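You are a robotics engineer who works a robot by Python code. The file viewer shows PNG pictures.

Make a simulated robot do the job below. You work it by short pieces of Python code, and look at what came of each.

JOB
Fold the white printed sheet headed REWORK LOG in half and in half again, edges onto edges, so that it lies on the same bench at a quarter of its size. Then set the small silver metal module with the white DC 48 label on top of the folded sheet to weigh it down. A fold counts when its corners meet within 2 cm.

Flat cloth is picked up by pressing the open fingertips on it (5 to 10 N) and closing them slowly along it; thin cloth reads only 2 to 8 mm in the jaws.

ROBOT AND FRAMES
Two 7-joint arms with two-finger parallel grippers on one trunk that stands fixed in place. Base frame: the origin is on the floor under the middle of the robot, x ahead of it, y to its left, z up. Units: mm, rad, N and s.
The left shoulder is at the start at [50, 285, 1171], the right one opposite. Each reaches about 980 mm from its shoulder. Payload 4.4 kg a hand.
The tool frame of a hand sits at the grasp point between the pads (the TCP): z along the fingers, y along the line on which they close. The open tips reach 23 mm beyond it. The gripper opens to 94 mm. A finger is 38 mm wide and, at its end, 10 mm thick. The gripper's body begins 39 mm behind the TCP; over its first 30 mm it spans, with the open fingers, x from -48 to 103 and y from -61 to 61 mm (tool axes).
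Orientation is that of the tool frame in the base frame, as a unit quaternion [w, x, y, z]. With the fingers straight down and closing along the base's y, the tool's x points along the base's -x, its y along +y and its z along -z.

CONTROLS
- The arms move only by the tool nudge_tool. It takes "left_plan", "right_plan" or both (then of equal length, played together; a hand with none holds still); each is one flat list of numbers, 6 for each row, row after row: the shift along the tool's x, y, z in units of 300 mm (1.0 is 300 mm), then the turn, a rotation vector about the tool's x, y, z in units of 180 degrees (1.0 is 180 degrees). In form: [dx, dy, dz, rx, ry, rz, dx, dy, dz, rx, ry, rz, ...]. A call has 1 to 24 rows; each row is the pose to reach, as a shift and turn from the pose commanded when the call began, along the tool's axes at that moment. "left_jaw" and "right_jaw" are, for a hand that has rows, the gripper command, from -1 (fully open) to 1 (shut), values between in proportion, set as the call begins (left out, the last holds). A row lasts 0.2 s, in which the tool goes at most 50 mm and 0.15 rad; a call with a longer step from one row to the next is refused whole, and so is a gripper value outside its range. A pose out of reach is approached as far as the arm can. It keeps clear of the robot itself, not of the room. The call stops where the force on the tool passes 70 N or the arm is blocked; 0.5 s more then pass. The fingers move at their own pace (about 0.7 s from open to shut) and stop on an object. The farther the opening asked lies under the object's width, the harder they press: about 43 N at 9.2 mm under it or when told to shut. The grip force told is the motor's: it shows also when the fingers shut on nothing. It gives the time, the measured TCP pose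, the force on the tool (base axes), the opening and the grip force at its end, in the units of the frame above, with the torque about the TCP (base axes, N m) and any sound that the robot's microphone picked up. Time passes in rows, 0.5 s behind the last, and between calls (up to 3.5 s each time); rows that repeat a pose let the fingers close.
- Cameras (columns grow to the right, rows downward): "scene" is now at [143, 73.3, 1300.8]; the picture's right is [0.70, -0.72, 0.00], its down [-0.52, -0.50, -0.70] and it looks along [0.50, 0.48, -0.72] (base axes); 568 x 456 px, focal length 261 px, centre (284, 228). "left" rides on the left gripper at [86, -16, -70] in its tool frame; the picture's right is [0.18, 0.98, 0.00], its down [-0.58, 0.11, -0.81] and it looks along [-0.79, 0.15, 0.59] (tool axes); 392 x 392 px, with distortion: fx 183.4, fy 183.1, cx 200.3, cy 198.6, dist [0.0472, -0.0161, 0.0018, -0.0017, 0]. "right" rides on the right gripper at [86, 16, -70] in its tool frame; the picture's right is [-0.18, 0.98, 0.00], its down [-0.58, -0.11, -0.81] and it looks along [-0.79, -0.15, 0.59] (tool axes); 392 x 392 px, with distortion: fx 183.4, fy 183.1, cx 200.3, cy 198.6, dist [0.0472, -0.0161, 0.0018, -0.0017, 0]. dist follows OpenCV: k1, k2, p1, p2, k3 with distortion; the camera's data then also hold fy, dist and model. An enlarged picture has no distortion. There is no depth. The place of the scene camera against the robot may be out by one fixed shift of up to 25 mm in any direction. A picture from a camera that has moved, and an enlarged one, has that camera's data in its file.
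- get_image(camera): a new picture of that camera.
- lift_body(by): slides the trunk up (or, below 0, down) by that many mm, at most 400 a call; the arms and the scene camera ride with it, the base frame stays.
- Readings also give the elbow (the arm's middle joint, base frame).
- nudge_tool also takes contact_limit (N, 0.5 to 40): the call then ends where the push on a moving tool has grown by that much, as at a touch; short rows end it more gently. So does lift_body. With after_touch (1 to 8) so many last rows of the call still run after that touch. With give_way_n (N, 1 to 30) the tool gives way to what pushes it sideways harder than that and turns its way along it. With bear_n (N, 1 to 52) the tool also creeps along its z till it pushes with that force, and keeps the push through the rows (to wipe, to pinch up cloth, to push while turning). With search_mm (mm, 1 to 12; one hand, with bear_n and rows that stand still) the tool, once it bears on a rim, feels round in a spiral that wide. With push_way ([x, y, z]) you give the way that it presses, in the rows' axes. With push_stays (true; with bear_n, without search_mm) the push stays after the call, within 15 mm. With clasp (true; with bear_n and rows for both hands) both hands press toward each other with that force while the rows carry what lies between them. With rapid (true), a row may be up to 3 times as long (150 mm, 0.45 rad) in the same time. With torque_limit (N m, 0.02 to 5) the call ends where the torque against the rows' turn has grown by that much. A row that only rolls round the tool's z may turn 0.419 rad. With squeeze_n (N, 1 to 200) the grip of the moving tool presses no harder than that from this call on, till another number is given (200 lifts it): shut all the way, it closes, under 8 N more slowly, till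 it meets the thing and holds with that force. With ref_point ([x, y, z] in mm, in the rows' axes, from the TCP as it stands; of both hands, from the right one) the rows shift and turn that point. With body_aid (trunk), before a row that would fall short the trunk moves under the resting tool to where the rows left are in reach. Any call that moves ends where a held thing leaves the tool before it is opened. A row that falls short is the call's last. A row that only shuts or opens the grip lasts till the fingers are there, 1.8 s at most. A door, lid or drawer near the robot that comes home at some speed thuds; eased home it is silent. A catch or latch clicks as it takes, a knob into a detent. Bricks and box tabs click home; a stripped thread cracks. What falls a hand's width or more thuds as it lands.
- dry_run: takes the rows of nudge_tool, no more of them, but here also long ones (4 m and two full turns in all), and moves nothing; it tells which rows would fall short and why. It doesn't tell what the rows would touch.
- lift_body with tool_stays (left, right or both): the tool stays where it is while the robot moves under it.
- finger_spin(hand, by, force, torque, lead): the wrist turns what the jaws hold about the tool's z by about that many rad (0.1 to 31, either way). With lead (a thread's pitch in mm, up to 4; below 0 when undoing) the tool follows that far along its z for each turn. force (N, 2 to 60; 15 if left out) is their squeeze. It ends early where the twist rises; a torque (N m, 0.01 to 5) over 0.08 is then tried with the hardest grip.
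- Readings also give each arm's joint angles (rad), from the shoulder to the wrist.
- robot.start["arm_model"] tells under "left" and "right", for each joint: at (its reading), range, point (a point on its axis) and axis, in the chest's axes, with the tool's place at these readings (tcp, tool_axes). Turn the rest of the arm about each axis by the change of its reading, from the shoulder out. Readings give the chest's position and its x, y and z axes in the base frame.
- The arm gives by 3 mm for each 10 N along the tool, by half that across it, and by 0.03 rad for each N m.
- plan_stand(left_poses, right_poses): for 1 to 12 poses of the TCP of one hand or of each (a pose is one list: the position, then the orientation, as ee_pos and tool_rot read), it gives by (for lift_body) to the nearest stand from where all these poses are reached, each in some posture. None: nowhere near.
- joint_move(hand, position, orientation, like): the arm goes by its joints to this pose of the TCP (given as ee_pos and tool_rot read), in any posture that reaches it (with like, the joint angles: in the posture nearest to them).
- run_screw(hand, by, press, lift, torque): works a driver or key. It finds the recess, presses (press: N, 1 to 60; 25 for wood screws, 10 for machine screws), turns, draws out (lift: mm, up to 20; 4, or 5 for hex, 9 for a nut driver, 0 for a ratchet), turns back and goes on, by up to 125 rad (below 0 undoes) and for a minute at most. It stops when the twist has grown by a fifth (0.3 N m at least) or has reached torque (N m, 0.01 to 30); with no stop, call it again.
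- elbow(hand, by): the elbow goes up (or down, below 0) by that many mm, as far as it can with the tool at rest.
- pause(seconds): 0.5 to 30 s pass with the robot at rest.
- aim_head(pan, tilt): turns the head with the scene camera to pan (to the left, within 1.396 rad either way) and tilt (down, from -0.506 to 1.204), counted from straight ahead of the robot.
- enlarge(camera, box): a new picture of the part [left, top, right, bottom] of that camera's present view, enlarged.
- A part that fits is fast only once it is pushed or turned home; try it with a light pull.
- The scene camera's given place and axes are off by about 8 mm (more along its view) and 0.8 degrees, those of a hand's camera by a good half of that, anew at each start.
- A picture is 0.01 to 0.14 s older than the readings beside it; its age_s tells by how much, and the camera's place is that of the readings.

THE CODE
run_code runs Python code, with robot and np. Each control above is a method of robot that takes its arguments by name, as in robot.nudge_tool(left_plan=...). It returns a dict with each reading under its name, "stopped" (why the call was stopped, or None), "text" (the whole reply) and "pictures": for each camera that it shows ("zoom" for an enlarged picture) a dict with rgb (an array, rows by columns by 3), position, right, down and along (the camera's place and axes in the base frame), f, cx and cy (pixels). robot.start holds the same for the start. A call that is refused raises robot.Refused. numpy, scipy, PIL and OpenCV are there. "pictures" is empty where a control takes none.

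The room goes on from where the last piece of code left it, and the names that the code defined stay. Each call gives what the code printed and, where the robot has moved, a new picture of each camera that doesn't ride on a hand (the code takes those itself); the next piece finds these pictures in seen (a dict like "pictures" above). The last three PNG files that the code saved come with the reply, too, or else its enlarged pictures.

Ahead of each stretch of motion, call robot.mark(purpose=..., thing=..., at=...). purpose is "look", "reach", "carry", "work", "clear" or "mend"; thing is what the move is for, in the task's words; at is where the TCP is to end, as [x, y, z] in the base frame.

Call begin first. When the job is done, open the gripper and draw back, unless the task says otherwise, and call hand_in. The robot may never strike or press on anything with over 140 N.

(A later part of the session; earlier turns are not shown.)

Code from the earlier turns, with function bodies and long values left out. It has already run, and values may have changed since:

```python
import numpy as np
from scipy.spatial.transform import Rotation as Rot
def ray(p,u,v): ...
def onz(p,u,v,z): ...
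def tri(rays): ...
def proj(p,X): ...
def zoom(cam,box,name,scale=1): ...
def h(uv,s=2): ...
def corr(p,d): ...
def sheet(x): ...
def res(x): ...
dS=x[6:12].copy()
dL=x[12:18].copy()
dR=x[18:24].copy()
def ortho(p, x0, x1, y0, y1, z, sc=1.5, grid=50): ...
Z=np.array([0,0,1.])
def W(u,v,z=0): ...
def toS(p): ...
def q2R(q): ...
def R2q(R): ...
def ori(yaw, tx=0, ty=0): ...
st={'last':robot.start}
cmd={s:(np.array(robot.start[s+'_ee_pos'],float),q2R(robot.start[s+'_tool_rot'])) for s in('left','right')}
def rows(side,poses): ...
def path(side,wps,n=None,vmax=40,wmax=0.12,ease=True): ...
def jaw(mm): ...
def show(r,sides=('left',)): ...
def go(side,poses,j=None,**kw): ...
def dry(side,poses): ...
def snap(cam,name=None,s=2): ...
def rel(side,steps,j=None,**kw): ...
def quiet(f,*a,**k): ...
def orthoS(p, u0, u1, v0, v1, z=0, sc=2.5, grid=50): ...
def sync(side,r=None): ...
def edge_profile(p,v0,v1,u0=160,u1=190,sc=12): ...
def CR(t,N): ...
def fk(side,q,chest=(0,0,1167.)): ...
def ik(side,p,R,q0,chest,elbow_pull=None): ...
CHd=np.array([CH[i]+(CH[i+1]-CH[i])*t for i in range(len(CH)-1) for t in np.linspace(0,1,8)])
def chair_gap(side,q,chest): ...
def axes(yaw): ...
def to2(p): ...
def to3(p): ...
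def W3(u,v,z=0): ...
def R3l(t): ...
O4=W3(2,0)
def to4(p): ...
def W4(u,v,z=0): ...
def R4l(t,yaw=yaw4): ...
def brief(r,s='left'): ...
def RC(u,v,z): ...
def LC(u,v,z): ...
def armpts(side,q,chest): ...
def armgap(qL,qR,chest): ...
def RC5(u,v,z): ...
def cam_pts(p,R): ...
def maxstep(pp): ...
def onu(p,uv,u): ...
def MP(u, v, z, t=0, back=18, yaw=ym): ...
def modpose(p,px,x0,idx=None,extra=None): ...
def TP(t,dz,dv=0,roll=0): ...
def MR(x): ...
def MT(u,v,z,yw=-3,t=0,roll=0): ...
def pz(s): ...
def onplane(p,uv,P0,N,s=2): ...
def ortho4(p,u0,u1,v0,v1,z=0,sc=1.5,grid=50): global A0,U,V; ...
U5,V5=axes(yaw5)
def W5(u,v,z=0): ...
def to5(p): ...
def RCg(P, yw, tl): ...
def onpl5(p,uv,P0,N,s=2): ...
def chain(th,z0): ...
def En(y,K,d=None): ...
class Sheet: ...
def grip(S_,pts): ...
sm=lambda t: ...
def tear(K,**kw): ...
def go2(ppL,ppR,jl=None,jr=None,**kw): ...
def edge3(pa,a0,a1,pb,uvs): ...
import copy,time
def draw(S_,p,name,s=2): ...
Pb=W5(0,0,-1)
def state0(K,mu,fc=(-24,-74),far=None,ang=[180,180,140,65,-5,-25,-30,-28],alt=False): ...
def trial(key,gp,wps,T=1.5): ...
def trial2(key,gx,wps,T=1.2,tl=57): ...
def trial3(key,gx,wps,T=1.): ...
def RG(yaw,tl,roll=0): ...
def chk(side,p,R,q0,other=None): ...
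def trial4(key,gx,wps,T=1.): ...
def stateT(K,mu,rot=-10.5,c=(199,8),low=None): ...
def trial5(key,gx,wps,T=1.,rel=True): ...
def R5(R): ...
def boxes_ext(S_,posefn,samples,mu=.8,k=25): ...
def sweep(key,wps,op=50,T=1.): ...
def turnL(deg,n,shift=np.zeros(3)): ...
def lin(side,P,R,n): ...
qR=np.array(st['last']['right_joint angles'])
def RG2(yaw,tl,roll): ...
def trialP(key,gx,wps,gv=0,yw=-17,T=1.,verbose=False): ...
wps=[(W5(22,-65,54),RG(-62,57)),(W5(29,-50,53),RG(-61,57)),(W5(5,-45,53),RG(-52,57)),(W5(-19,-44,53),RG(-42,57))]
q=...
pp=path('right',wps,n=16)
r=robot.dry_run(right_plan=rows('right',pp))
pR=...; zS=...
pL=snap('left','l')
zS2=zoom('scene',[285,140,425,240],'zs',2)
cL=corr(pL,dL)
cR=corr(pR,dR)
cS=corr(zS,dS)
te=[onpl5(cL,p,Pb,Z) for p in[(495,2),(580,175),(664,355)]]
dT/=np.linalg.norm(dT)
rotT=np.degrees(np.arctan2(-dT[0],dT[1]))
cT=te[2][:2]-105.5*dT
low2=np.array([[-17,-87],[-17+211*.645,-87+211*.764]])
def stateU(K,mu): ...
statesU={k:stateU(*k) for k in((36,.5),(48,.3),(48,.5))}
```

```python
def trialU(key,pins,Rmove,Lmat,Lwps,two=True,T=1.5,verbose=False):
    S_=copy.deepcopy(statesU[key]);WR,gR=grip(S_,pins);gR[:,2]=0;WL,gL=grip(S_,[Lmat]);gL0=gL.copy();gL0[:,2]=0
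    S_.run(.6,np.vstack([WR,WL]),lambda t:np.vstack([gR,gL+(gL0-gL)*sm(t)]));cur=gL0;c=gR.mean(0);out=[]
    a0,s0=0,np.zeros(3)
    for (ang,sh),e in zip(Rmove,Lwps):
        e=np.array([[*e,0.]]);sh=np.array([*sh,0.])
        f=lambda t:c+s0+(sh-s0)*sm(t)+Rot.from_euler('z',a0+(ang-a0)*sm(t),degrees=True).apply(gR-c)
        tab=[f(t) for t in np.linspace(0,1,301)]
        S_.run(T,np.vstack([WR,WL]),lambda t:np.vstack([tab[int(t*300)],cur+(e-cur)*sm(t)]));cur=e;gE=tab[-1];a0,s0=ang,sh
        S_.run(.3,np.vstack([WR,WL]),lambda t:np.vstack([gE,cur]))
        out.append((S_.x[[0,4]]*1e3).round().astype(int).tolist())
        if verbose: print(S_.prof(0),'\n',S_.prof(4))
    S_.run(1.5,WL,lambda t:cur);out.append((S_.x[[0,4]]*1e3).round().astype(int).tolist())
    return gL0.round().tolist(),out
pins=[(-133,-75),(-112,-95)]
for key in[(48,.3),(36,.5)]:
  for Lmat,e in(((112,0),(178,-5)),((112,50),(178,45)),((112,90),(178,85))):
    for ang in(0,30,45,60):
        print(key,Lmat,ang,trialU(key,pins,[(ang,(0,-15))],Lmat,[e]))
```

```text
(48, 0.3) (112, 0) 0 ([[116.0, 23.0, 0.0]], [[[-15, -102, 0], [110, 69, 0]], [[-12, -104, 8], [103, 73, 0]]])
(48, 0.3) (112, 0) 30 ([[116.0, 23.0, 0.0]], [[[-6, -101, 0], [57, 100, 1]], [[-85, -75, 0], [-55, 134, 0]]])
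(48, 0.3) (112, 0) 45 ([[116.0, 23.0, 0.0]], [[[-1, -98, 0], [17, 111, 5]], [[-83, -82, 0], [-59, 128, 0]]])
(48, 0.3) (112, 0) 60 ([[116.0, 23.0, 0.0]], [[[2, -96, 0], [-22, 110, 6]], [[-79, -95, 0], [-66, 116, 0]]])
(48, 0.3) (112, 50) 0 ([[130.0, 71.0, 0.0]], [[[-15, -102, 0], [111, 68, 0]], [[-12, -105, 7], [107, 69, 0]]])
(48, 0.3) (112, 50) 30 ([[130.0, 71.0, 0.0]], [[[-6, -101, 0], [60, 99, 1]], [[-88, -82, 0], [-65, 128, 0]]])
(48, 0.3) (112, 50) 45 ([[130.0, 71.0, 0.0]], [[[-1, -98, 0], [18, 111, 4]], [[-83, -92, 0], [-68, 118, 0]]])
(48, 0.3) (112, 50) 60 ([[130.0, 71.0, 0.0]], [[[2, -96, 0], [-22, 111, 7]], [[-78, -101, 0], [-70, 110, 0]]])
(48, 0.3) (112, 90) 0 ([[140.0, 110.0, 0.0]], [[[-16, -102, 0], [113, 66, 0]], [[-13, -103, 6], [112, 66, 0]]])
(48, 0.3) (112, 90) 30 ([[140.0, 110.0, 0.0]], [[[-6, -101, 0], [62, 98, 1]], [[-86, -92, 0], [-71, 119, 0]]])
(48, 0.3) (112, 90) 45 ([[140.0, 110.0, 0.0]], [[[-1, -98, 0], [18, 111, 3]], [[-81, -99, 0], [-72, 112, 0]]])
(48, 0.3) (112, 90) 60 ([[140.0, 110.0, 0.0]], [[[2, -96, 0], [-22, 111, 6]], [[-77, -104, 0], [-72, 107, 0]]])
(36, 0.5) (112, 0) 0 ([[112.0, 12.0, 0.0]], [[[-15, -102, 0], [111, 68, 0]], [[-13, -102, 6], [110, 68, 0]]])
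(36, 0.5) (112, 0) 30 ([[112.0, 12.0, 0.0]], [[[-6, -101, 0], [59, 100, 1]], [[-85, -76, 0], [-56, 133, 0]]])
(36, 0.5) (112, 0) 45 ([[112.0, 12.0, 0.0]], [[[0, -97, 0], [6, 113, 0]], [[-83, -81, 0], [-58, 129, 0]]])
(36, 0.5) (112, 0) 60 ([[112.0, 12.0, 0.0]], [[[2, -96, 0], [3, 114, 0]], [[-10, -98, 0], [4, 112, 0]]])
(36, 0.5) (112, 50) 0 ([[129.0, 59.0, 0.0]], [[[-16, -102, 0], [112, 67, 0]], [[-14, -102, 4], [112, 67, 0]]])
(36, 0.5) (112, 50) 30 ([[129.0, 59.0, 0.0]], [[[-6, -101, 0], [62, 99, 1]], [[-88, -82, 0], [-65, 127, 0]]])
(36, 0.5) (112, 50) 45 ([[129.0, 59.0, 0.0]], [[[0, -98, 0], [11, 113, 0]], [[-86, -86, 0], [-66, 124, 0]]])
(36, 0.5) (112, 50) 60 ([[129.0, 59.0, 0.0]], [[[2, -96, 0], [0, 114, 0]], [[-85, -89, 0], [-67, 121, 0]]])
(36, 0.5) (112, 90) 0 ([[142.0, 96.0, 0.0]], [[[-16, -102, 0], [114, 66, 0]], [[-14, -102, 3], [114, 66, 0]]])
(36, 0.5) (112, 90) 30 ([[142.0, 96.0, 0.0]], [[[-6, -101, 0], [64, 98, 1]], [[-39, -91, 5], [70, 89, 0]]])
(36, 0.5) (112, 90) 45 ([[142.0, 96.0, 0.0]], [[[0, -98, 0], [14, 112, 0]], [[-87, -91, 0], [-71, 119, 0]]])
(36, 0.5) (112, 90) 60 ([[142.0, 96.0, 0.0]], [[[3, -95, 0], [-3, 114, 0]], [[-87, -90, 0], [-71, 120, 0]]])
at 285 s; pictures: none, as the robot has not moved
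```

```python
qR=np.array(st['last']['right_joint angles']);qL=np.array(st['last']['left_joint angles']);ch=np.array(st['last']['chest position'])
def RO(P,yw,tl,op):
    # open right jaws: outer edge of the lower fingertip at P
    R=ori(yw,-tl);yv=R.apply([0,1,0]);yv=yv*np.sign(yv[2]);return P-R.apply([0,0,23])+yv*(op/2+8),R
for tl_ in(48,56):
  for P,yws in((W5(-17,-58,2),(-65,-60,-55)),(W5(-12,-75,2),(-30,-25,-20)),(W5(-25,-75,2),(-25,-20,-15))):
    for yw_ in yws: print(tl_,yw_,end=' ');chk('right',*RO(P,yw_,tl_,66),qR)
c2=corr(zS2,dS);print('PCB',onpl5(c2,(120,355),W5(0,0,3),Z).round(),onpl5(c2,(35,745),W5(0,0,3),Z).round())
```

```text
48 -65 [-14. -48.  48.] err 19.5 chair 102.0 arms 138.0 q [ 1.11 -0.4  -1.57  1.03 -2.8   1.05 -0.35] wrist [ -22. -184.  155.]
48 -60 [-15. -48.  48.] err 14.6 chair 100.0 arms 136.0 q [ 1.12 -0.4  -1.57  1.02 -2.76  1.   -0.43] wrist [ -18. -181.  155.]
48 -55 [-16. -48.  48.] err 10.0 chair 98.0 arms 134.0 q [ 1.12 -0.4  -1.57  1.   -2.72  0.95 -0.51] wrist [ -14. -177.  155.]
48 -30 [-16. -65.  48.] err 0.0 chair 98.0 arms 136.0 q [ 1.42 -0.37 -1.95  1.06 -2.17  0.51 -0.72] wrist [  27. -178.  156.]
48 -25 [-17. -66.  48.] err 0.0 chair 91.0 arms 135.0 q [ 1.41 -0.36 -1.93  1.05 -2.05  0.47 -0.92] wrist [  36. -174.  156.]
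48 -20 [-17. -66.  48.] err 0.0 chair 80.0 arms 133.0 q [ 1.35 -0.34 -1.84  1.03 -1.95  0.49 -1.18] wrist [  45. -169.  156.]
48 -25 [-30. -66.  48.] err 0.0 chair 98.0 arms 135.0 q [ 1.4  -0.38 -1.92  1.03 -2.07  0.48 -0.91] wrist [  23. -174.  156.]
48 -20 [-30. -66.  48.] err 0.0 chair 88.0 arms 133.0 q [ 1.35 -0.36 -1.85  1.02 -1.96  0.49 -1.16] wrist [  32. -169.  156.]
48 -15 [-31. -67.  48.] err 0.0 chair 77.0 arms 130.0 q [ 1.27 -0.34 -1.73  1.   -1.88  0.54 -1.43] wrist [  40. -164.  156.]
56 -65 [-16. -54.  49.] err 14.4 chair 106.0 arms 149.0 q [ 1.17 -0.4  -1.7   1.05 -2.86  1.02 -0.18] wrist [ -30. -196.  143.]
56 -60 [-16. -54.  49.] err 7.9 chair 104.0 arms 148.0 q [ 1.16 -0.4  -1.68  1.04 -2.86  0.97 -0.25] wrist [ -28. -193.  141.]
56 -55 [-17. -54.  49.] err 1.5 chair 101.0 arms 147.0 q [ 1.14 -0.4  -1.66  1.02 -2.86  0.91 -0.33] wrist [ -24. -189.  140.]
56 -30 [-13. -71.  49.] err 0.0 chair 87.0 arms 153.0 q [ 1.42 -0.33 -1.98  1.13 -2.53  0.44 -0.38] wrist [  35. -197.  139.]
56 -25 [-14. -72.  49.] err 0.0 chair 87.0 arms 151.0 q [ 1.47 -0.35 -2.05  1.12 -2.46  0.32 -0.4 ] wrist [  45. -192.  139.]
56 -20 [-14. -72.  49.] err 0.0 chair 91.0 arms 149.0 q [ 1.55 -0.38 -2.17  1.1  -2.44  0.18 -0.33] wrist [  55. -187.  139.]
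56 -25 [-27. -72.  49.] err 0.0 chair 94.0 arms 151.0 q [ 1.46 -0.37 -2.04  1.11 -2.46  0.34 -0.41] wrist [  32. -192.  139.]
56 -20 [-27. -72.  49.] err 0.0 chair 98.0 arms 149.0 q [ 1.54 -0.4  -2.15  1.09 -2.42  0.2  -0.36] wrist [  42. -187.  139.]
56 -15 [-27. -72.  49.] err 0.0 chair 94.0 arms 148.0 q [ 1.54 -0.4  -2.17  1.07 -2.09  0.11 -0.72] wrist [  52. -181.  139.]
PCB [-77. 126.   3.] [-93. -93.   3.]
at 285 s; pictures: none, as the robot has not moved
```

```python
pins=[(-106,-93),(-134,-73.5)]
for key in statesU:
  for Lmat,e in(((112,15),(178,5)),((112,15),(178,-15)),((112,15),(170,5))):
    for ang in(24,34):
        print(key,Lmat,e,ang,trialU(key,pins,[(ang,(5,-14))],Lmat,[e]))
trialU((48,.5),pins,[(34,(5,-14))],(112,15),[(178,5)],verbose=True)
```

```text
(36, 0.5) (112, 15) (178, 5) 24 ([[117.0, 26.0, 0.0]], [[[-2, -100, 0], [77, 96, 1]], [[-33, -87, 5], [85, 87, 0]]])
(36, 0.5) (112, 15) (178, 5) 34 ([[117.0, 26.0, 0.0]], [[[2, -98, 0], [53, 106, 0]], [[-89, -73, 0], [-54, 135, 0]]])
(36, 0.5) (112, 15) (178, -15) 24 ([[117.0, 26.0, 0.0]], [[[-2, -100, 0], [82, 93, 0]], [[-44, -83, 5], [94, 77, 0]]])
(36, 0.5) (112, 15) (178, -15) 34 ([[117.0, 26.0, 0.0]], [[[2, -98, 0], [56, 105, 0]], [[-95, -65, 0], [-40, 138, 0]]])
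(36, 0.5) (112, 15) (170, 5) 24 ([[117.0, 26.0, 0.0]], [[[-2, -100, 0], [77, 96, 1]], [[-23, -93, 2], [84, 89, 0]]])
(36, 0.5) (112, 15) (170, 5) 34 ([[117.0, 26.0, 0.0]], [[[2, -98, 0], [56, 105, 0]], [[-97, -71, 0], [-61, 137, 0]]])
(48, 0.3) (112, 15) (178, 5) 24 ([[120.0, 37.0, 0.0]], [[[-2, -100, 0], [77, 96, 1]], [[-91, -67, 0], [-51, 140, 0]]])
(48, 0.3) (112, 15) (178, 5) 34 ([[120.0, 37.0, 0.0]], [[[2, -98, 0], [52, 106, 2]], [[-87, -78, 0], [-57, 130, 0]]])
(48, 0.3) (112, 15) (178, -15) 24 ([[120.0, 37.0, 0.0]], [[[-3, -100, 0], [83, 92, 0]], [[-97, -59, 0], [-36, 143, 0]]])
(48, 0.3) (112, 15) (178, -15) 34 ([[120.0, 37.0, 0.0]], [[[1, -99, 0], [57, 104, 3]], [[-95, -70, 0], [-43, 134, 0]]])
(48, 0.3) (112, 15) (170, 5) 24 ([[120.0, 37.0, 0.0]], [[[-2, -100, 0], [77, 96, 1]], [[-97, -72, 0], [-62, 136, 0]]])
(48, 0.3) (112, 15) (170, 5) 34 ([[120.0, 37.0, 0.0]], [[[2, -99, 0], [56, 105, 0]], [[-98, -69, 0], [-61, 139, 0]]])
(48, 0.5) (112, 15) (178, 5) 24 ([[119.0, 35.0, 0.0]], [[[-2, -100, 0], [80, 94, 2]], [[-92, -63, 0], [-49, 144, 0]]])
(48, 0.5) (112, 15) (178, 5) 34 ([[119.0, 35.0, 0.0]], [[[2, -99, 0], [59, 104, 1]], [[-89, -71, 0], [-53, 137, 0]]])
(48, 0.5) (112, 15) (178, -15) 24 ([[119.0, 35.0, 0.0]], [[[-3, -100, 0], [86, 91, 1]], [[-97, -55, 0], [-34, 146, 0]]])
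(48, 0.5) (112, 15) (178, -15) 34 ([[119.0, 35.0, 0.0]], [[[1, -99, 0], [63, 102, 2]], [[-95, -66, 0], [-40, 138, 0]]])
(48, 0.5) (112, 15) (170, 5) 24 ([[119.0, 35.0, 0.0]], [[[-2, -100, 0], [80, 94, 1]], [[-36, -86, 5], [88, 84, 0]]])
(48, 0.5) (112, 15) (170, 5) 34 ([[119.0, 35.0, 0.0]], [[[1, -99, 0], [62, 103, 0]], [[-98, -68, 0], [-60, 140, 0]]])
[(2, 0), (-32, 1), (-12, 28), (23, 29), (55, 18), (88, 6), (122, 0), (156, 0), (190, 0)] 
 [(59, 1), (26, 4), (21, 38), (51, 53), (85, 47), (117, 33), (148, 18), (180, 6), (214, 1)]
at 285 s; pictures: none, as the robot has not moved
```

```python
sync('left');sync('right')
def LC(P,yw,ty):
    # closed left fingers leaning away from the camera by ty: the tip's rear edge at P
    R=ori(yw,0,ty);return P-R.apply([-18,0,23]),R
PLc=W5(119,20,0)
pl,Rl=LC(PLc,-85,8);print(to5(pl).round(),'cam',to5(pl+Rl.apply([86,-16,-70])).round(),'lowest body',to5(pl+Rl.apply([103,0,-39])).round())
pr,Rr_=RO(W5(-17,-58,0),-56,56,60);print(to5(pr).round())
ql=chk('left',pl,Rl,qL);qr=chk('right',pr,Rr_,qR,other=ql)
ql2=chk('left',pl+W5(62,-12)-O4,Rl,ql);qr2=chk('right',*RO(W5(-14,-72,0),-21,56,60),qr,other=ql2)
p0,R0l=cmd['left']
ppL=path('left',[(p0+Z*22-U5*6,R0l),((p0+pl)/2+Z*32,ori(-62,0,2)),(pl+Z*26,Rl),(pl+Z*7,Rl)],n=14)
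ppR=path('right',[(pr+Z*5,Rr_)],n=14)
print(robot.dry_run(left_plan=rows('left',ppL),right_plan=rows('right',ppR))['text'],maxstep('left',ppL) if True else '')
```

```text
[107.  28.  25.] cam [ 35.  57. 107.] lowest body [27. 82. 78.]
[-17. -56.  44.]
[107.  28.  25.] err 0.0 chair 293.0 arms 156.0 q [ 1.39  0.65 -1.69  1.29  1.39 -1.4  -0.8 ] wrist [126.  16. 186.]
[-17. -56.  44.] err 2.5 chair 101.0 arms 168.0 q [ 1.15 -0.4  -1.68  1.03 -2.86  0.92 -0.3 ] wrist [ -25. -191.  135.]
[169.  16.  25.] err 0.0 chair 276.0 arms 152.0 q [ 1.39  0.51 -1.68  1.16  1.4  -1.42 -0.79] wrist [188.   4. 186.]
[-15. -70.  44.] err 0.0 chair 84.0 arms 163.0 q [ 1.49 -0.36 -2.1   1.09 -2.37  0.23 -0.48] wrist [  52. -186.  135.]
Traceback (most recent call last):
  File "code193", line 13, in <module>
    print(robot.dry_run(left_plan=rows('left',ppL),right_plan=rows('right',ppR))['text'],maxstep('left',ppL) if True else '')
                                                                                         ~~~~~~~^^^^^^^^^^^^
TypeError: maxstep() takes 1 positional argument but 2 were given
at 285 s; pictures: scene
```

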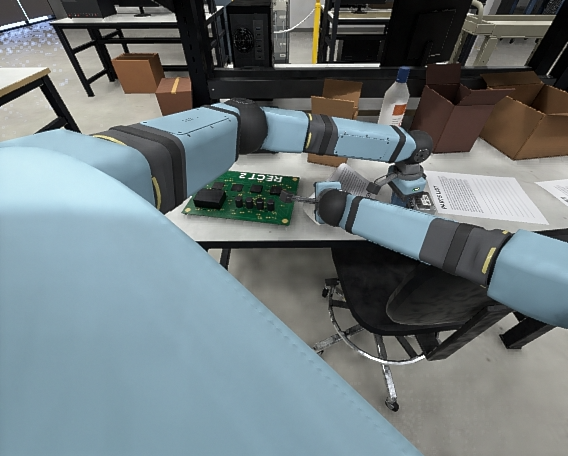

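```python
ppL=path('left',[(p0+Z*22-U5*6,R0l),((p0+pl)/2+Z*34,ori(-62,0,2)),(pl+Z*28,Rl)],n=12)
ppR=path('right',[(pr+Z*5,Rr_)],n=12)
robot.mark(purpose='mend',thing='REWORK LOG sheet: pin its under layer and draw the text end out',at=pl.round().tolist())
r=go2(ppL,ppR)
def holdR(n=6,rows_=4):
    p,R=cmd['right'];return quiet(go,'right',[(p,R)]*rows_,None,bear_n=n,push_way=R.inv().apply([0,0,-1]).tolist(),push_stays=True)
r=holdR(8);print(r['text'][:300]);print(to5(r['right_ee_pos']))
pR=snap('right','r');zS=zoom('scene',[285,140,425,240],'zs',2);pL=snap('left','l')
```

```text
>> left uvz [1.106e+02 1.000e-01 5.100e+01] F [ 0.72  0.03 -0.3 ] T [-0.004  0.022  0.   ] open 0.1 33.2 stop None elbow z 1143.1
>> right uvz [-31.  -46.9  47.5] F [-0.04  0.22  0.3 ] T [ 0.012 -0.016 -0.01 ] open 60.2 0.0 stop None elbow z 1060.8
>> right uvz [-31.  -46.8  47.2] F [-0.54 -0.27 -0.4 ] T [0.022 0.004 0.01 ] open 60.2 0.1 stop None elbow z 1060.8
time_s: 288.2
left_ee_pos: [703.6, 324.1, 892.1]
left_tool_rot: [-0.053, 0.671, 0.738, 0.044]
left_force: [0.4, 0.6, 0.1]
left_torque: [-0.03, 0.01, 0.02]
left_opening: 0.1
left_finger_force: 33.1
left_joint angles: [1.414, 0.665, -1.67, 1.321, 1.4, -1.452, -0.791]
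left_elbow: [391.4, 527.7, 1140.7]
[-17.83101532 -53.22916019  47.2       ]
at 288 s; pictures: scene, r.png, zs.png, l.png
```

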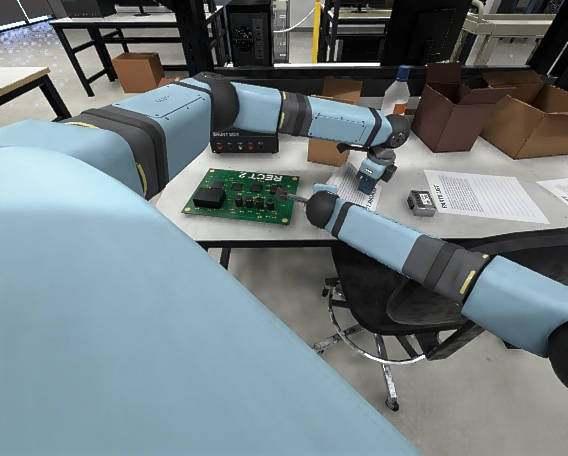

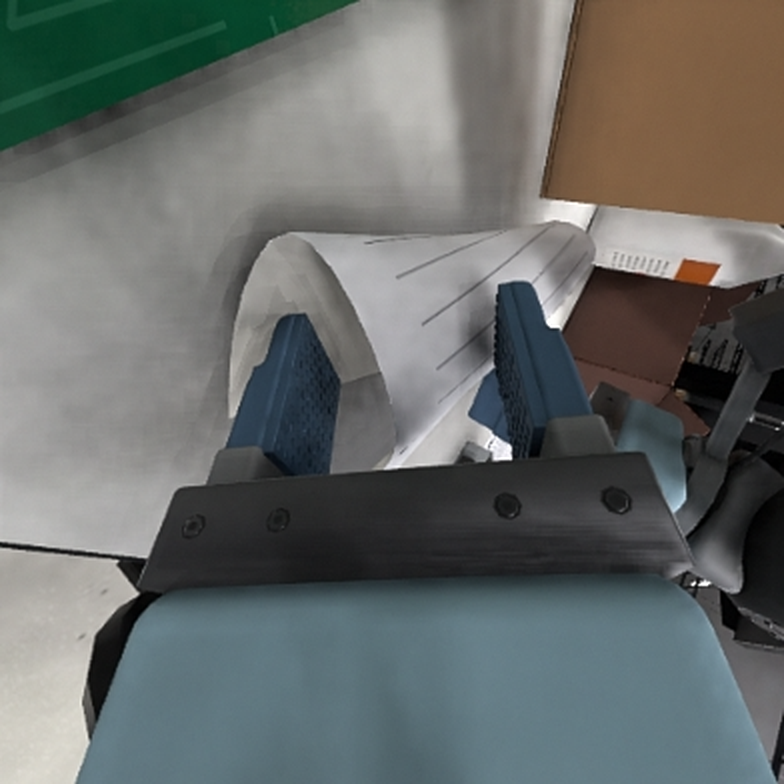

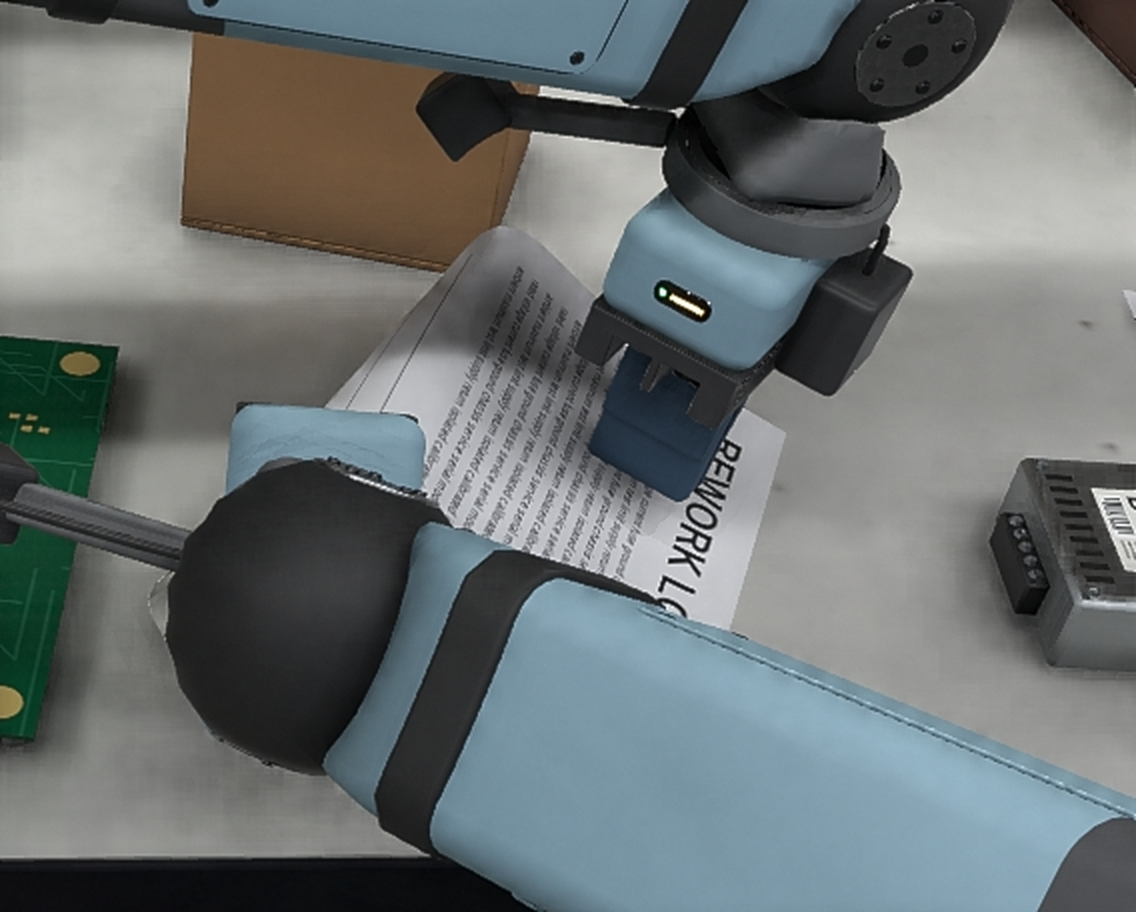

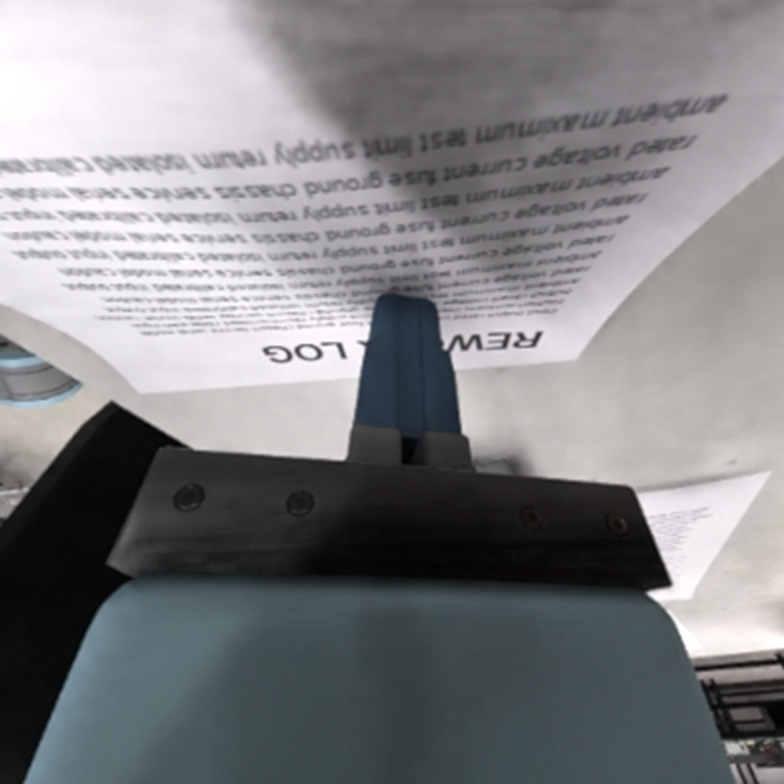

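```python
print(r['text'][300:])
qR=np.array(r['right_joint angles']);qL=np.array(r['left_joint angles']);ch=np.array(r['chest position']);print(chair_gap('right',qR,ch))
cL=corr(pL,dL);cR=corr(pR,dR);cS=corr(zS,dS)
print('text corners',[onpl5(cL,p,Pb,Z).round().tolist() for p in[(137,393),(577,359)]],onpl5(cS,(785,433),Pb,Z).round())
print('lower',[onpl5(cR,p,Pb,Z).round().tolist() for p in[(231,417),(232,340),(345,381),(380,373)]])
```

```text
right_ee_pos: [561.4, 369.5, 888.7]
right_tool_rot: [0.212, 0.398, 0.788, 0.419]
right_force: [-0.6, 0.1, -0.4]
right_still pressing with: 8
right_torque: [0.02, -0.01, 0.01]
right_opening: 60.2
right_finger_force: 0.1
right_joint angles: [1.21, -0.412, -1.742, 1.019, -2.794, 0.873, -0.272]
right_elbow: [400.5, -98.2, 1060.8]
right hand out of reach, approached as far as the arm can: row 1 (row 1: the arm would meet the robot's body; short by 0.0 mm and 0.0 rad)
right joints allow a turn about the tool's z of: [3.316, -2.618]
trunk travel left (down, up): [-277.0, 286.0]
chest position: [0.6, 0.4, 1197.3]
chest axes: [[1.0, 0.0, 0.0001], [0.0, 1.0, 0.0], [-0.0001, 0.0, 1.0]]
head pan, tilt: [0.77, 0.801]
101.93766028081706
text corners [[107.0, -109.0, -1.0], [173.0, 93.0, -1.0]] [175. 101.  -1.]
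lower [[-14.0, -88.0, -1.0], [-35.0, -70.0, -1.0], [20.0, -44.0, -1.0], [39.0, -23.0, -1.0]]
at 288 s; pictures: none, as the robot has not moved
```

```python
sync('right')
pr,Rr_=RO(W5(-14,-61,1.5),-52,56,60)
pp=path('right',[(pr,Rr_)],n=2)+[(pr,Rr_)]*3
print(robot.dry_run(right_plan=rows('right',path('right',[(pr-Z*4,Rr_)],n=3)))['text'])
R=cmd['right'][1]
r=quiet(go,'right',pp,None,bear_n=8,push_way=R.inv().apply([0,0,-1]).tolist(),push_stays=True);print(to5(r['right_ee_pos']),r['text'][300:])
pR=snap('right','r')
```

```text
every row is in reach
>> right uvz [-30.2 -53.8  45.7] F [-0.76  1.8   9.82] T [-0.004 -0.028  0.01 ] open 59.4 0.1 stop None elbow z 1057.8
[-15.29304633 -59.78802545  45.7       ] 
left_elbow: [390.0, 525.9, 1141.1]
right_ee_pos: [557.9, 363.4, 887.2]
right_tool_rot: [0.207, 0.386, 0.793, 0.424]
right_force: [0.5, 2.2, 8.0]
right_mean force: [0.44, 1.9, 9.82]
right_still pressing with: 8
right_torque: [-0.02, -0.02, 0.01]
right_opening: 59.4
right_finger_force: 0.1
right_joint angles: [1.21, -0.386, -1.749, 1.056, -2.801, 0.857, -0.276]
right_elbow: [403.3, -109.6, 1057.8]
right joints allow a turn about the tool's z of: [3.316, -2.793]
trunk travel left (down, up): [-277.0, 286.0]
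chest position: [0.2, 0.1, 1197.2]
chest axes: [[1.0, 0.0, 0.0006], [0.0, 1.0, 0.0003], [-0.0006, -0.0003, 1.0]]
head pan, tilt: [0.77, 0.801]
at 290 s; pictures: scene, r.png
```

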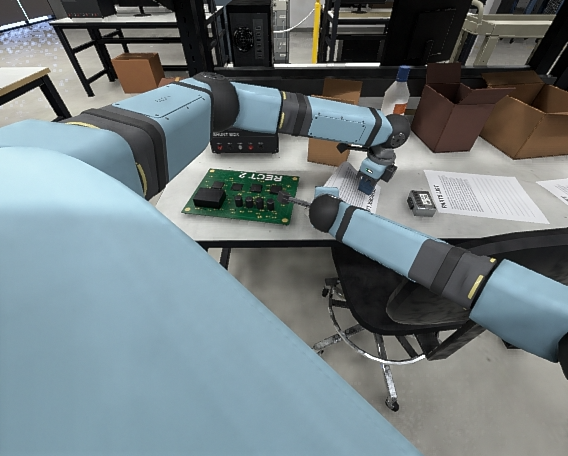

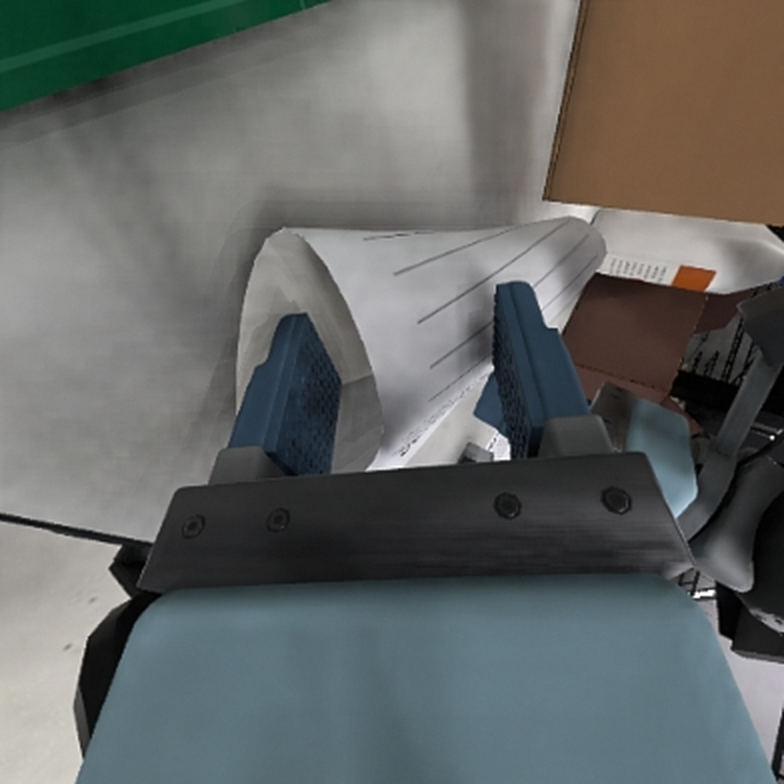

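```python
qR=np.array(r['right_joint angles']);qL=np.array(r['left_joint angles']);ch=np.array(r['chest position'])
el=fk('right',qR,ch)[0][3]
for P,yw_ in((W5(-14,-68,1.5),-36),(W5(-14,-74,1.5),-20),(W5(-22,-74,1.5),-20),(W5(-22,-74,1.5),-24)):
    p_,R_=RO(P,yw_,56,60);out=[]
    for dz in(-60,0,60,120):
        q=ik('right',p_,R_,qR,ch,elbow_pull=el+Z*dz);pts,t,_=fk('right',q,ch);out.append((round(pts[3][2]),round(chair_gap('right',q,ch)),round(np.linalg.norm(t-p_),1),q[[0,4,5]].round(2).tolist()))
    print(to5(P).round(),yw_,out)
print(np.round([to5(c) for c in CHd[::max(1,len(CHd)//10)]]).tolist())
```

```text
[-14. -68.   2.] -36 [(1004, 74, np.float64(0.0), [1.06, -2.72, 0.71]), (1060, 77, np.float64(0.0), [1.22, -2.65, 0.63]), (1123, 92, np.float64(0.0), [1.4, -2.6, 0.54]), (1157, 104, np.float64(0.0), [1.49, -2.59, 0.49])]
[-14. -74.   2.] -20 [(999, 52, np.float64(0.0), [1.05, -2.32, 0.58]), (1060, 58, np.float64(0.0), [1.23, -2.25, 0.44]), (1130, 74, np.float64(0.0), [1.42, -2.27, 0.28]), (1185, 94, np.float64(0.0), [1.57, -2.56, 0.17])]
[-22. -74.   2.] -20 [(1000, 57, np.float64(0.0), [1.05, -2.33, 0.58]), (1060, 62, np.float64(0.0), [1.23, -2.26, 0.44]), (1128, 78, np.float64(0.0), [1.41, -2.27, 0.29]), (1177, 96, np.float64(0.0), [1.55, -2.48, 0.19])]
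[-22. -74.   2.] -24 [(1001, 63, np.float64(0.0), [1.05, -2.45, 0.6]), (1060, 67, np.float64(0.0), [1.23, -2.4, 0.48]), (1127, 82, np.float64(0.0), [1.41, -2.42, 0.36]), (1174, 99, np.float64(0.0), [1.54, -2.55, 0.27])]
[[165.0, -239.0, -112.0], [158.0, -258.0, -12.0], [157.0, -268.0, 45.0], [162.0, -274.0, 88.0], [170.0, -275.0, 108.0], [180.0, -275.0, 126.0], [197.0, -274.0, 145.0], [217.0, -271.0, 155.0], [239.0, -268.0, 164.0], [278.0, -260.0, 170.0], [307.0, -254.0, 172.0], [344.0, -247.0, 172.0]]
at 290 s; pictures: none, as the robot has not moved
```

```python
def holdL(n=6,rows_=4,pre=[]):
    R0_=cmd['left'][1];p,R=pre[-1] if pre else cmd['left']
    return quiet(go,'left',pre+[(p,R)]*rows_,None,bear_n=n,push_way=R0_.inv().apply([0,0,-1]).tolist(),push_stays=True)
pl,Rl=LC(W5(124,17,2),-85,8)
quiet(go,'left',path('left',[(pl+Z*3,Rl)],n=4))
r=holdL(7,3)
r=robot.elbow(hand='right',by=90);st['last']=r;brief(r,'right');brief(r,'left');print(r['text'][300:])
qR=np.array(r['right_joint angles']);print(chair_gap('right',qR,ch))
pR=snap('right','r');pL=snap('left','l')
```

```text
>> left uvz [115.6  -6.3  30.7] F [-0.09 -0.56  1.  ] T [-0.028  0.004  0.   ] open 0.1 33.0 stop None elbow z 1136.3
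>> left uvz [113.8  -4.4  24.9] F [-0.4   0.49  2.46] T [-0.015 -0.048  0.   ] open 0.1 33.5 stop None elbow z 1130.0
>> right uvz [-30.2 -54.   45.7] F [-0.43  0.93  7.2 ] T [ 0.032  0.024 -0.01 ] open 59.5 0.1 stop None elbow z 1091.3
>> left uvz [114.4  -4.3  24.9] F [-1.92 -1.27  8.2 ] T [-0.14  -0.028 -0.04 ] open 0.1 33.3 stop None elbow z 1130.2
lbow: [390.3, 522.5, 1130.2]
right_ee_pos: [557.8, 363.2, 887.2]
right_tool_rot: [0.207, 0.386, 0.793, 0.424]
right_force: [0.2, 1.0, 7.2]
right_torque: [0.04, 0.0, -0.01]
right_opening: 59.5
right_finger_force: 0.1
right_joint angles: [1.316, -0.408, -1.878, 1.058, -2.709, 0.822, -0.154]
right_elbow: [415.0, -101.9, 1091.3]
right hand out of reach, approached as far as the arm can: row 1
trunk travel left (down, up): [-273.0, 291.0]
chest position: [-1.8, -0.8, 1193.8]
chest axes: [[1.0, 0.0, 0.0017], [0.0, 1.0, 0.0006], [-0.0017, -0.0006, 1.0]]
head pan, tilt: [0.77, 0.801]
105.62639401867091
at 293 s; pictures: scene, r.png, l.png
```

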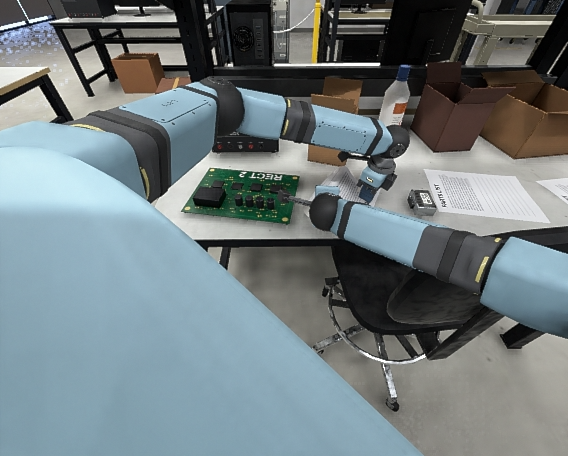

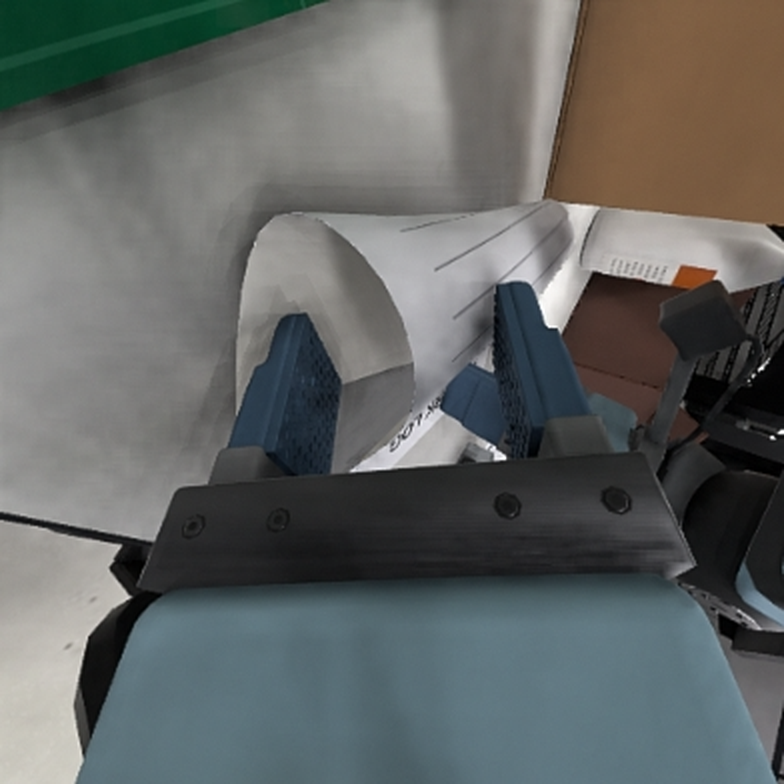

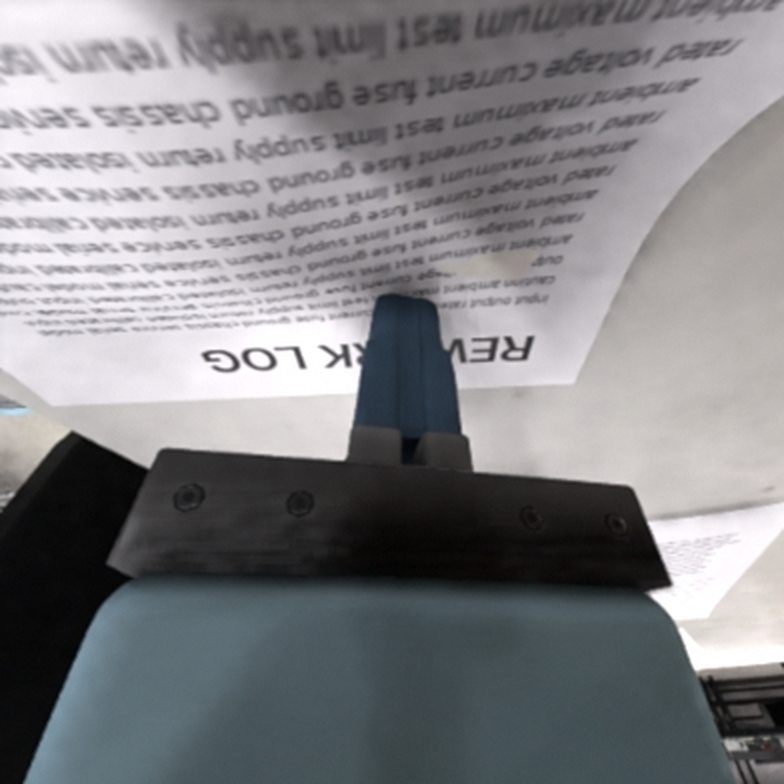

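```python
sync('left');sync('right')
def turnAbout(side,Cc,deg,n,shift):
    p0,R0_=cmd[side];out=[]
    for t in np.linspace(0,1,n+1)[1:]:
        Rz=Rot.from_euler('z',deg*sm(t),degrees=True);out.append((Cc+Rz.apply(p0-Cc)+shift*sm(t),Rz*R0_))
    return out
d5=lambda u,v,z=0:u*U5+v*V5+z*Z
robot.mark(purpose='mend',thing='REWORK LOG sheet: draw it open',at=(cmd['left'][0]+d5(54,-10)).round().tolist())
r=go2(turnAbout('left',W5(124,17),8,7,d5(30,-5)),turnAbout('right',W5(-15,-61),16,7,d5(-4,-7)))
qR=np.array(r['right_joint angles']);ch=np.array(r['chest position']);print(chair_gap('right',qR,ch),qR)
pR=snap('right','r');zS=zoom('scene',[285,140,425,240],'zs',2);pL=snap('left','l')
```

```text
>> left uvz [140.8 -18.7  24.3] F [-1.53  0.74  5.5 ] T [-0.066 -0.011  0.02 ] open 0.1 33.6 stop None elbow z 1126.8
>> right uvz [-35.  -59.3  45.7] F [0.75 0.67 5.6 ] T [-0.018  0.024 -0.04 ] open 59.7 0.1 stop None elbow z 1103.8
88.43987140959302 [ 1.361 -0.349 -1.915  1.11  -2.611  0.562 -0.337]
at 295 s; pictures: scene, r.png, zs.png, l.png
```

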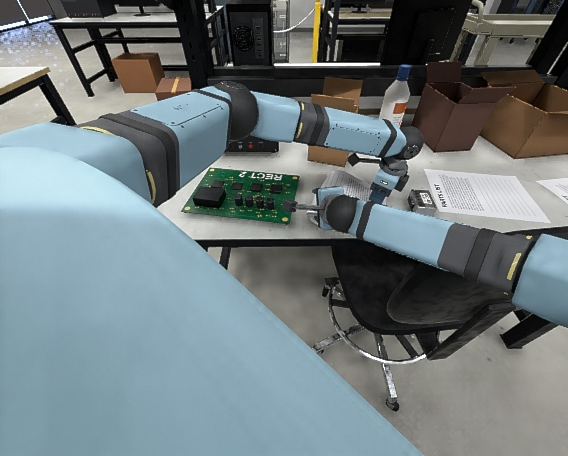

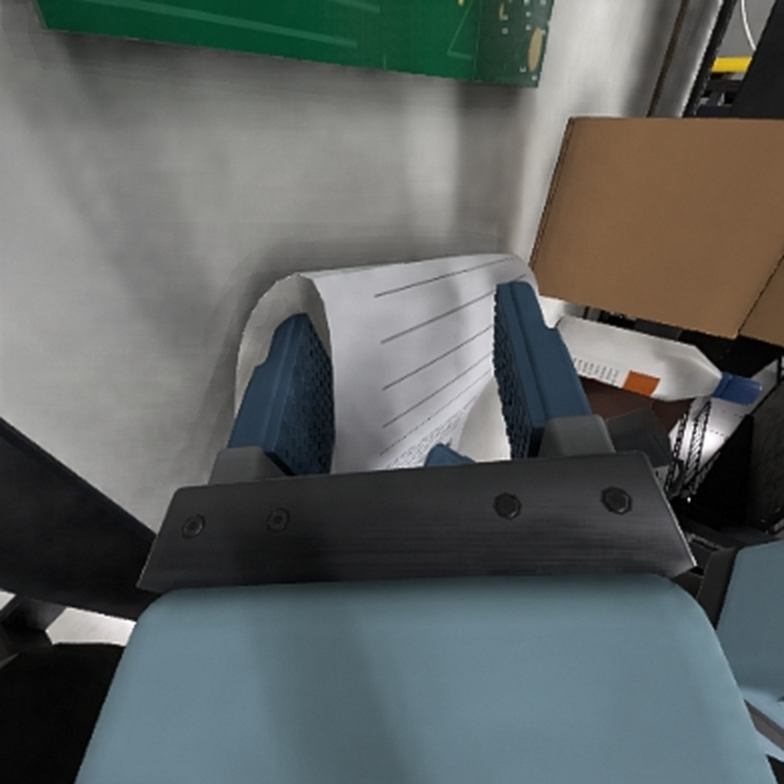

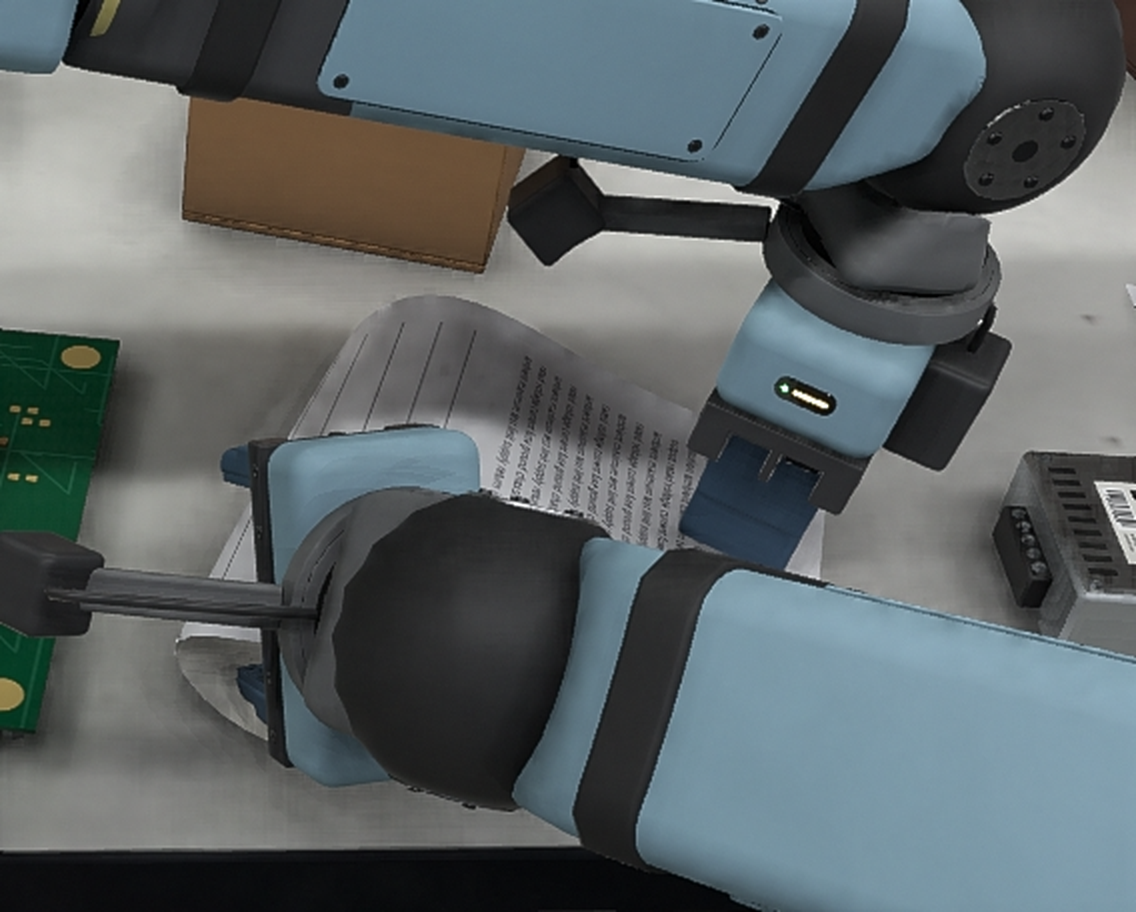

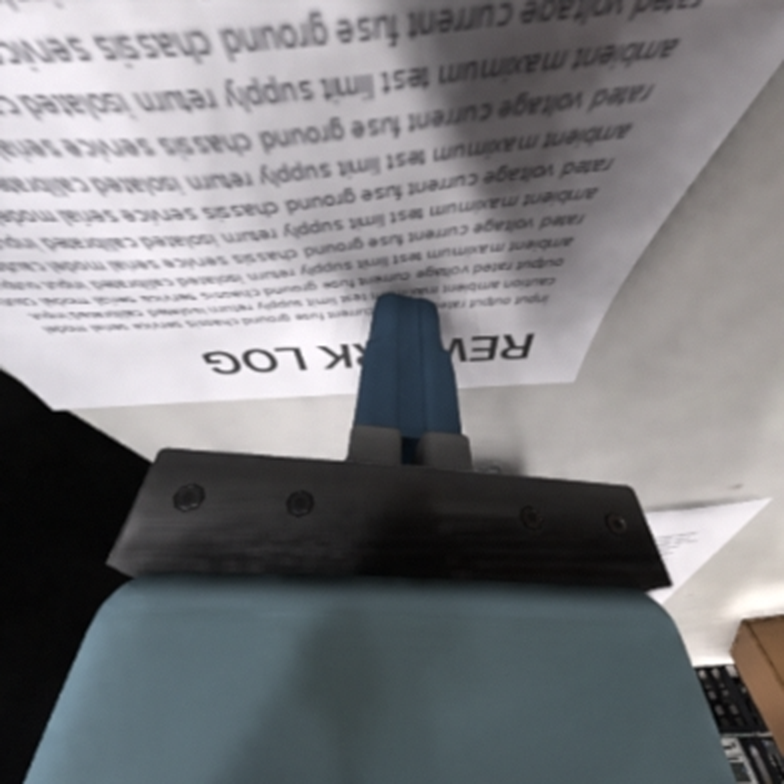

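```python
r=go2(turnAbout('left',W5(154,12),3,6,d5(17,-2)),turnAbout('right',W5(-19,-68),11,6,d5(-4,-4)))
qR=np.array(r['right_joint angles']);ch=np.array(r['chest position']);print(chair_gap('right',qR,ch),qR)
pR=snap('right','r');zS=zoom('scene',[285,140,425,240],'zs',2);pL=snap('left','l')
```

```text
>> left uvz [156.  -26.5  25.2] F [-5.65  0.97  8.8 ] T [-0.041  0.057 -0.04 ] open 0.1 33.2 stop None elbow z 1123.6
>> right uvz [-36.4 -60.6  46.7] F [5.74 0.09 7.  ] T [ 0.121 -0.098 -0.21 ] open 59.2 0.0 stop None elbow z 1118.3
80.41529959921016 [ 1.401 -0.335 -1.962  1.105 -2.442  0.377 -0.538]
at 296 s; pictures: scene, r.png, zs.png, l.png
```

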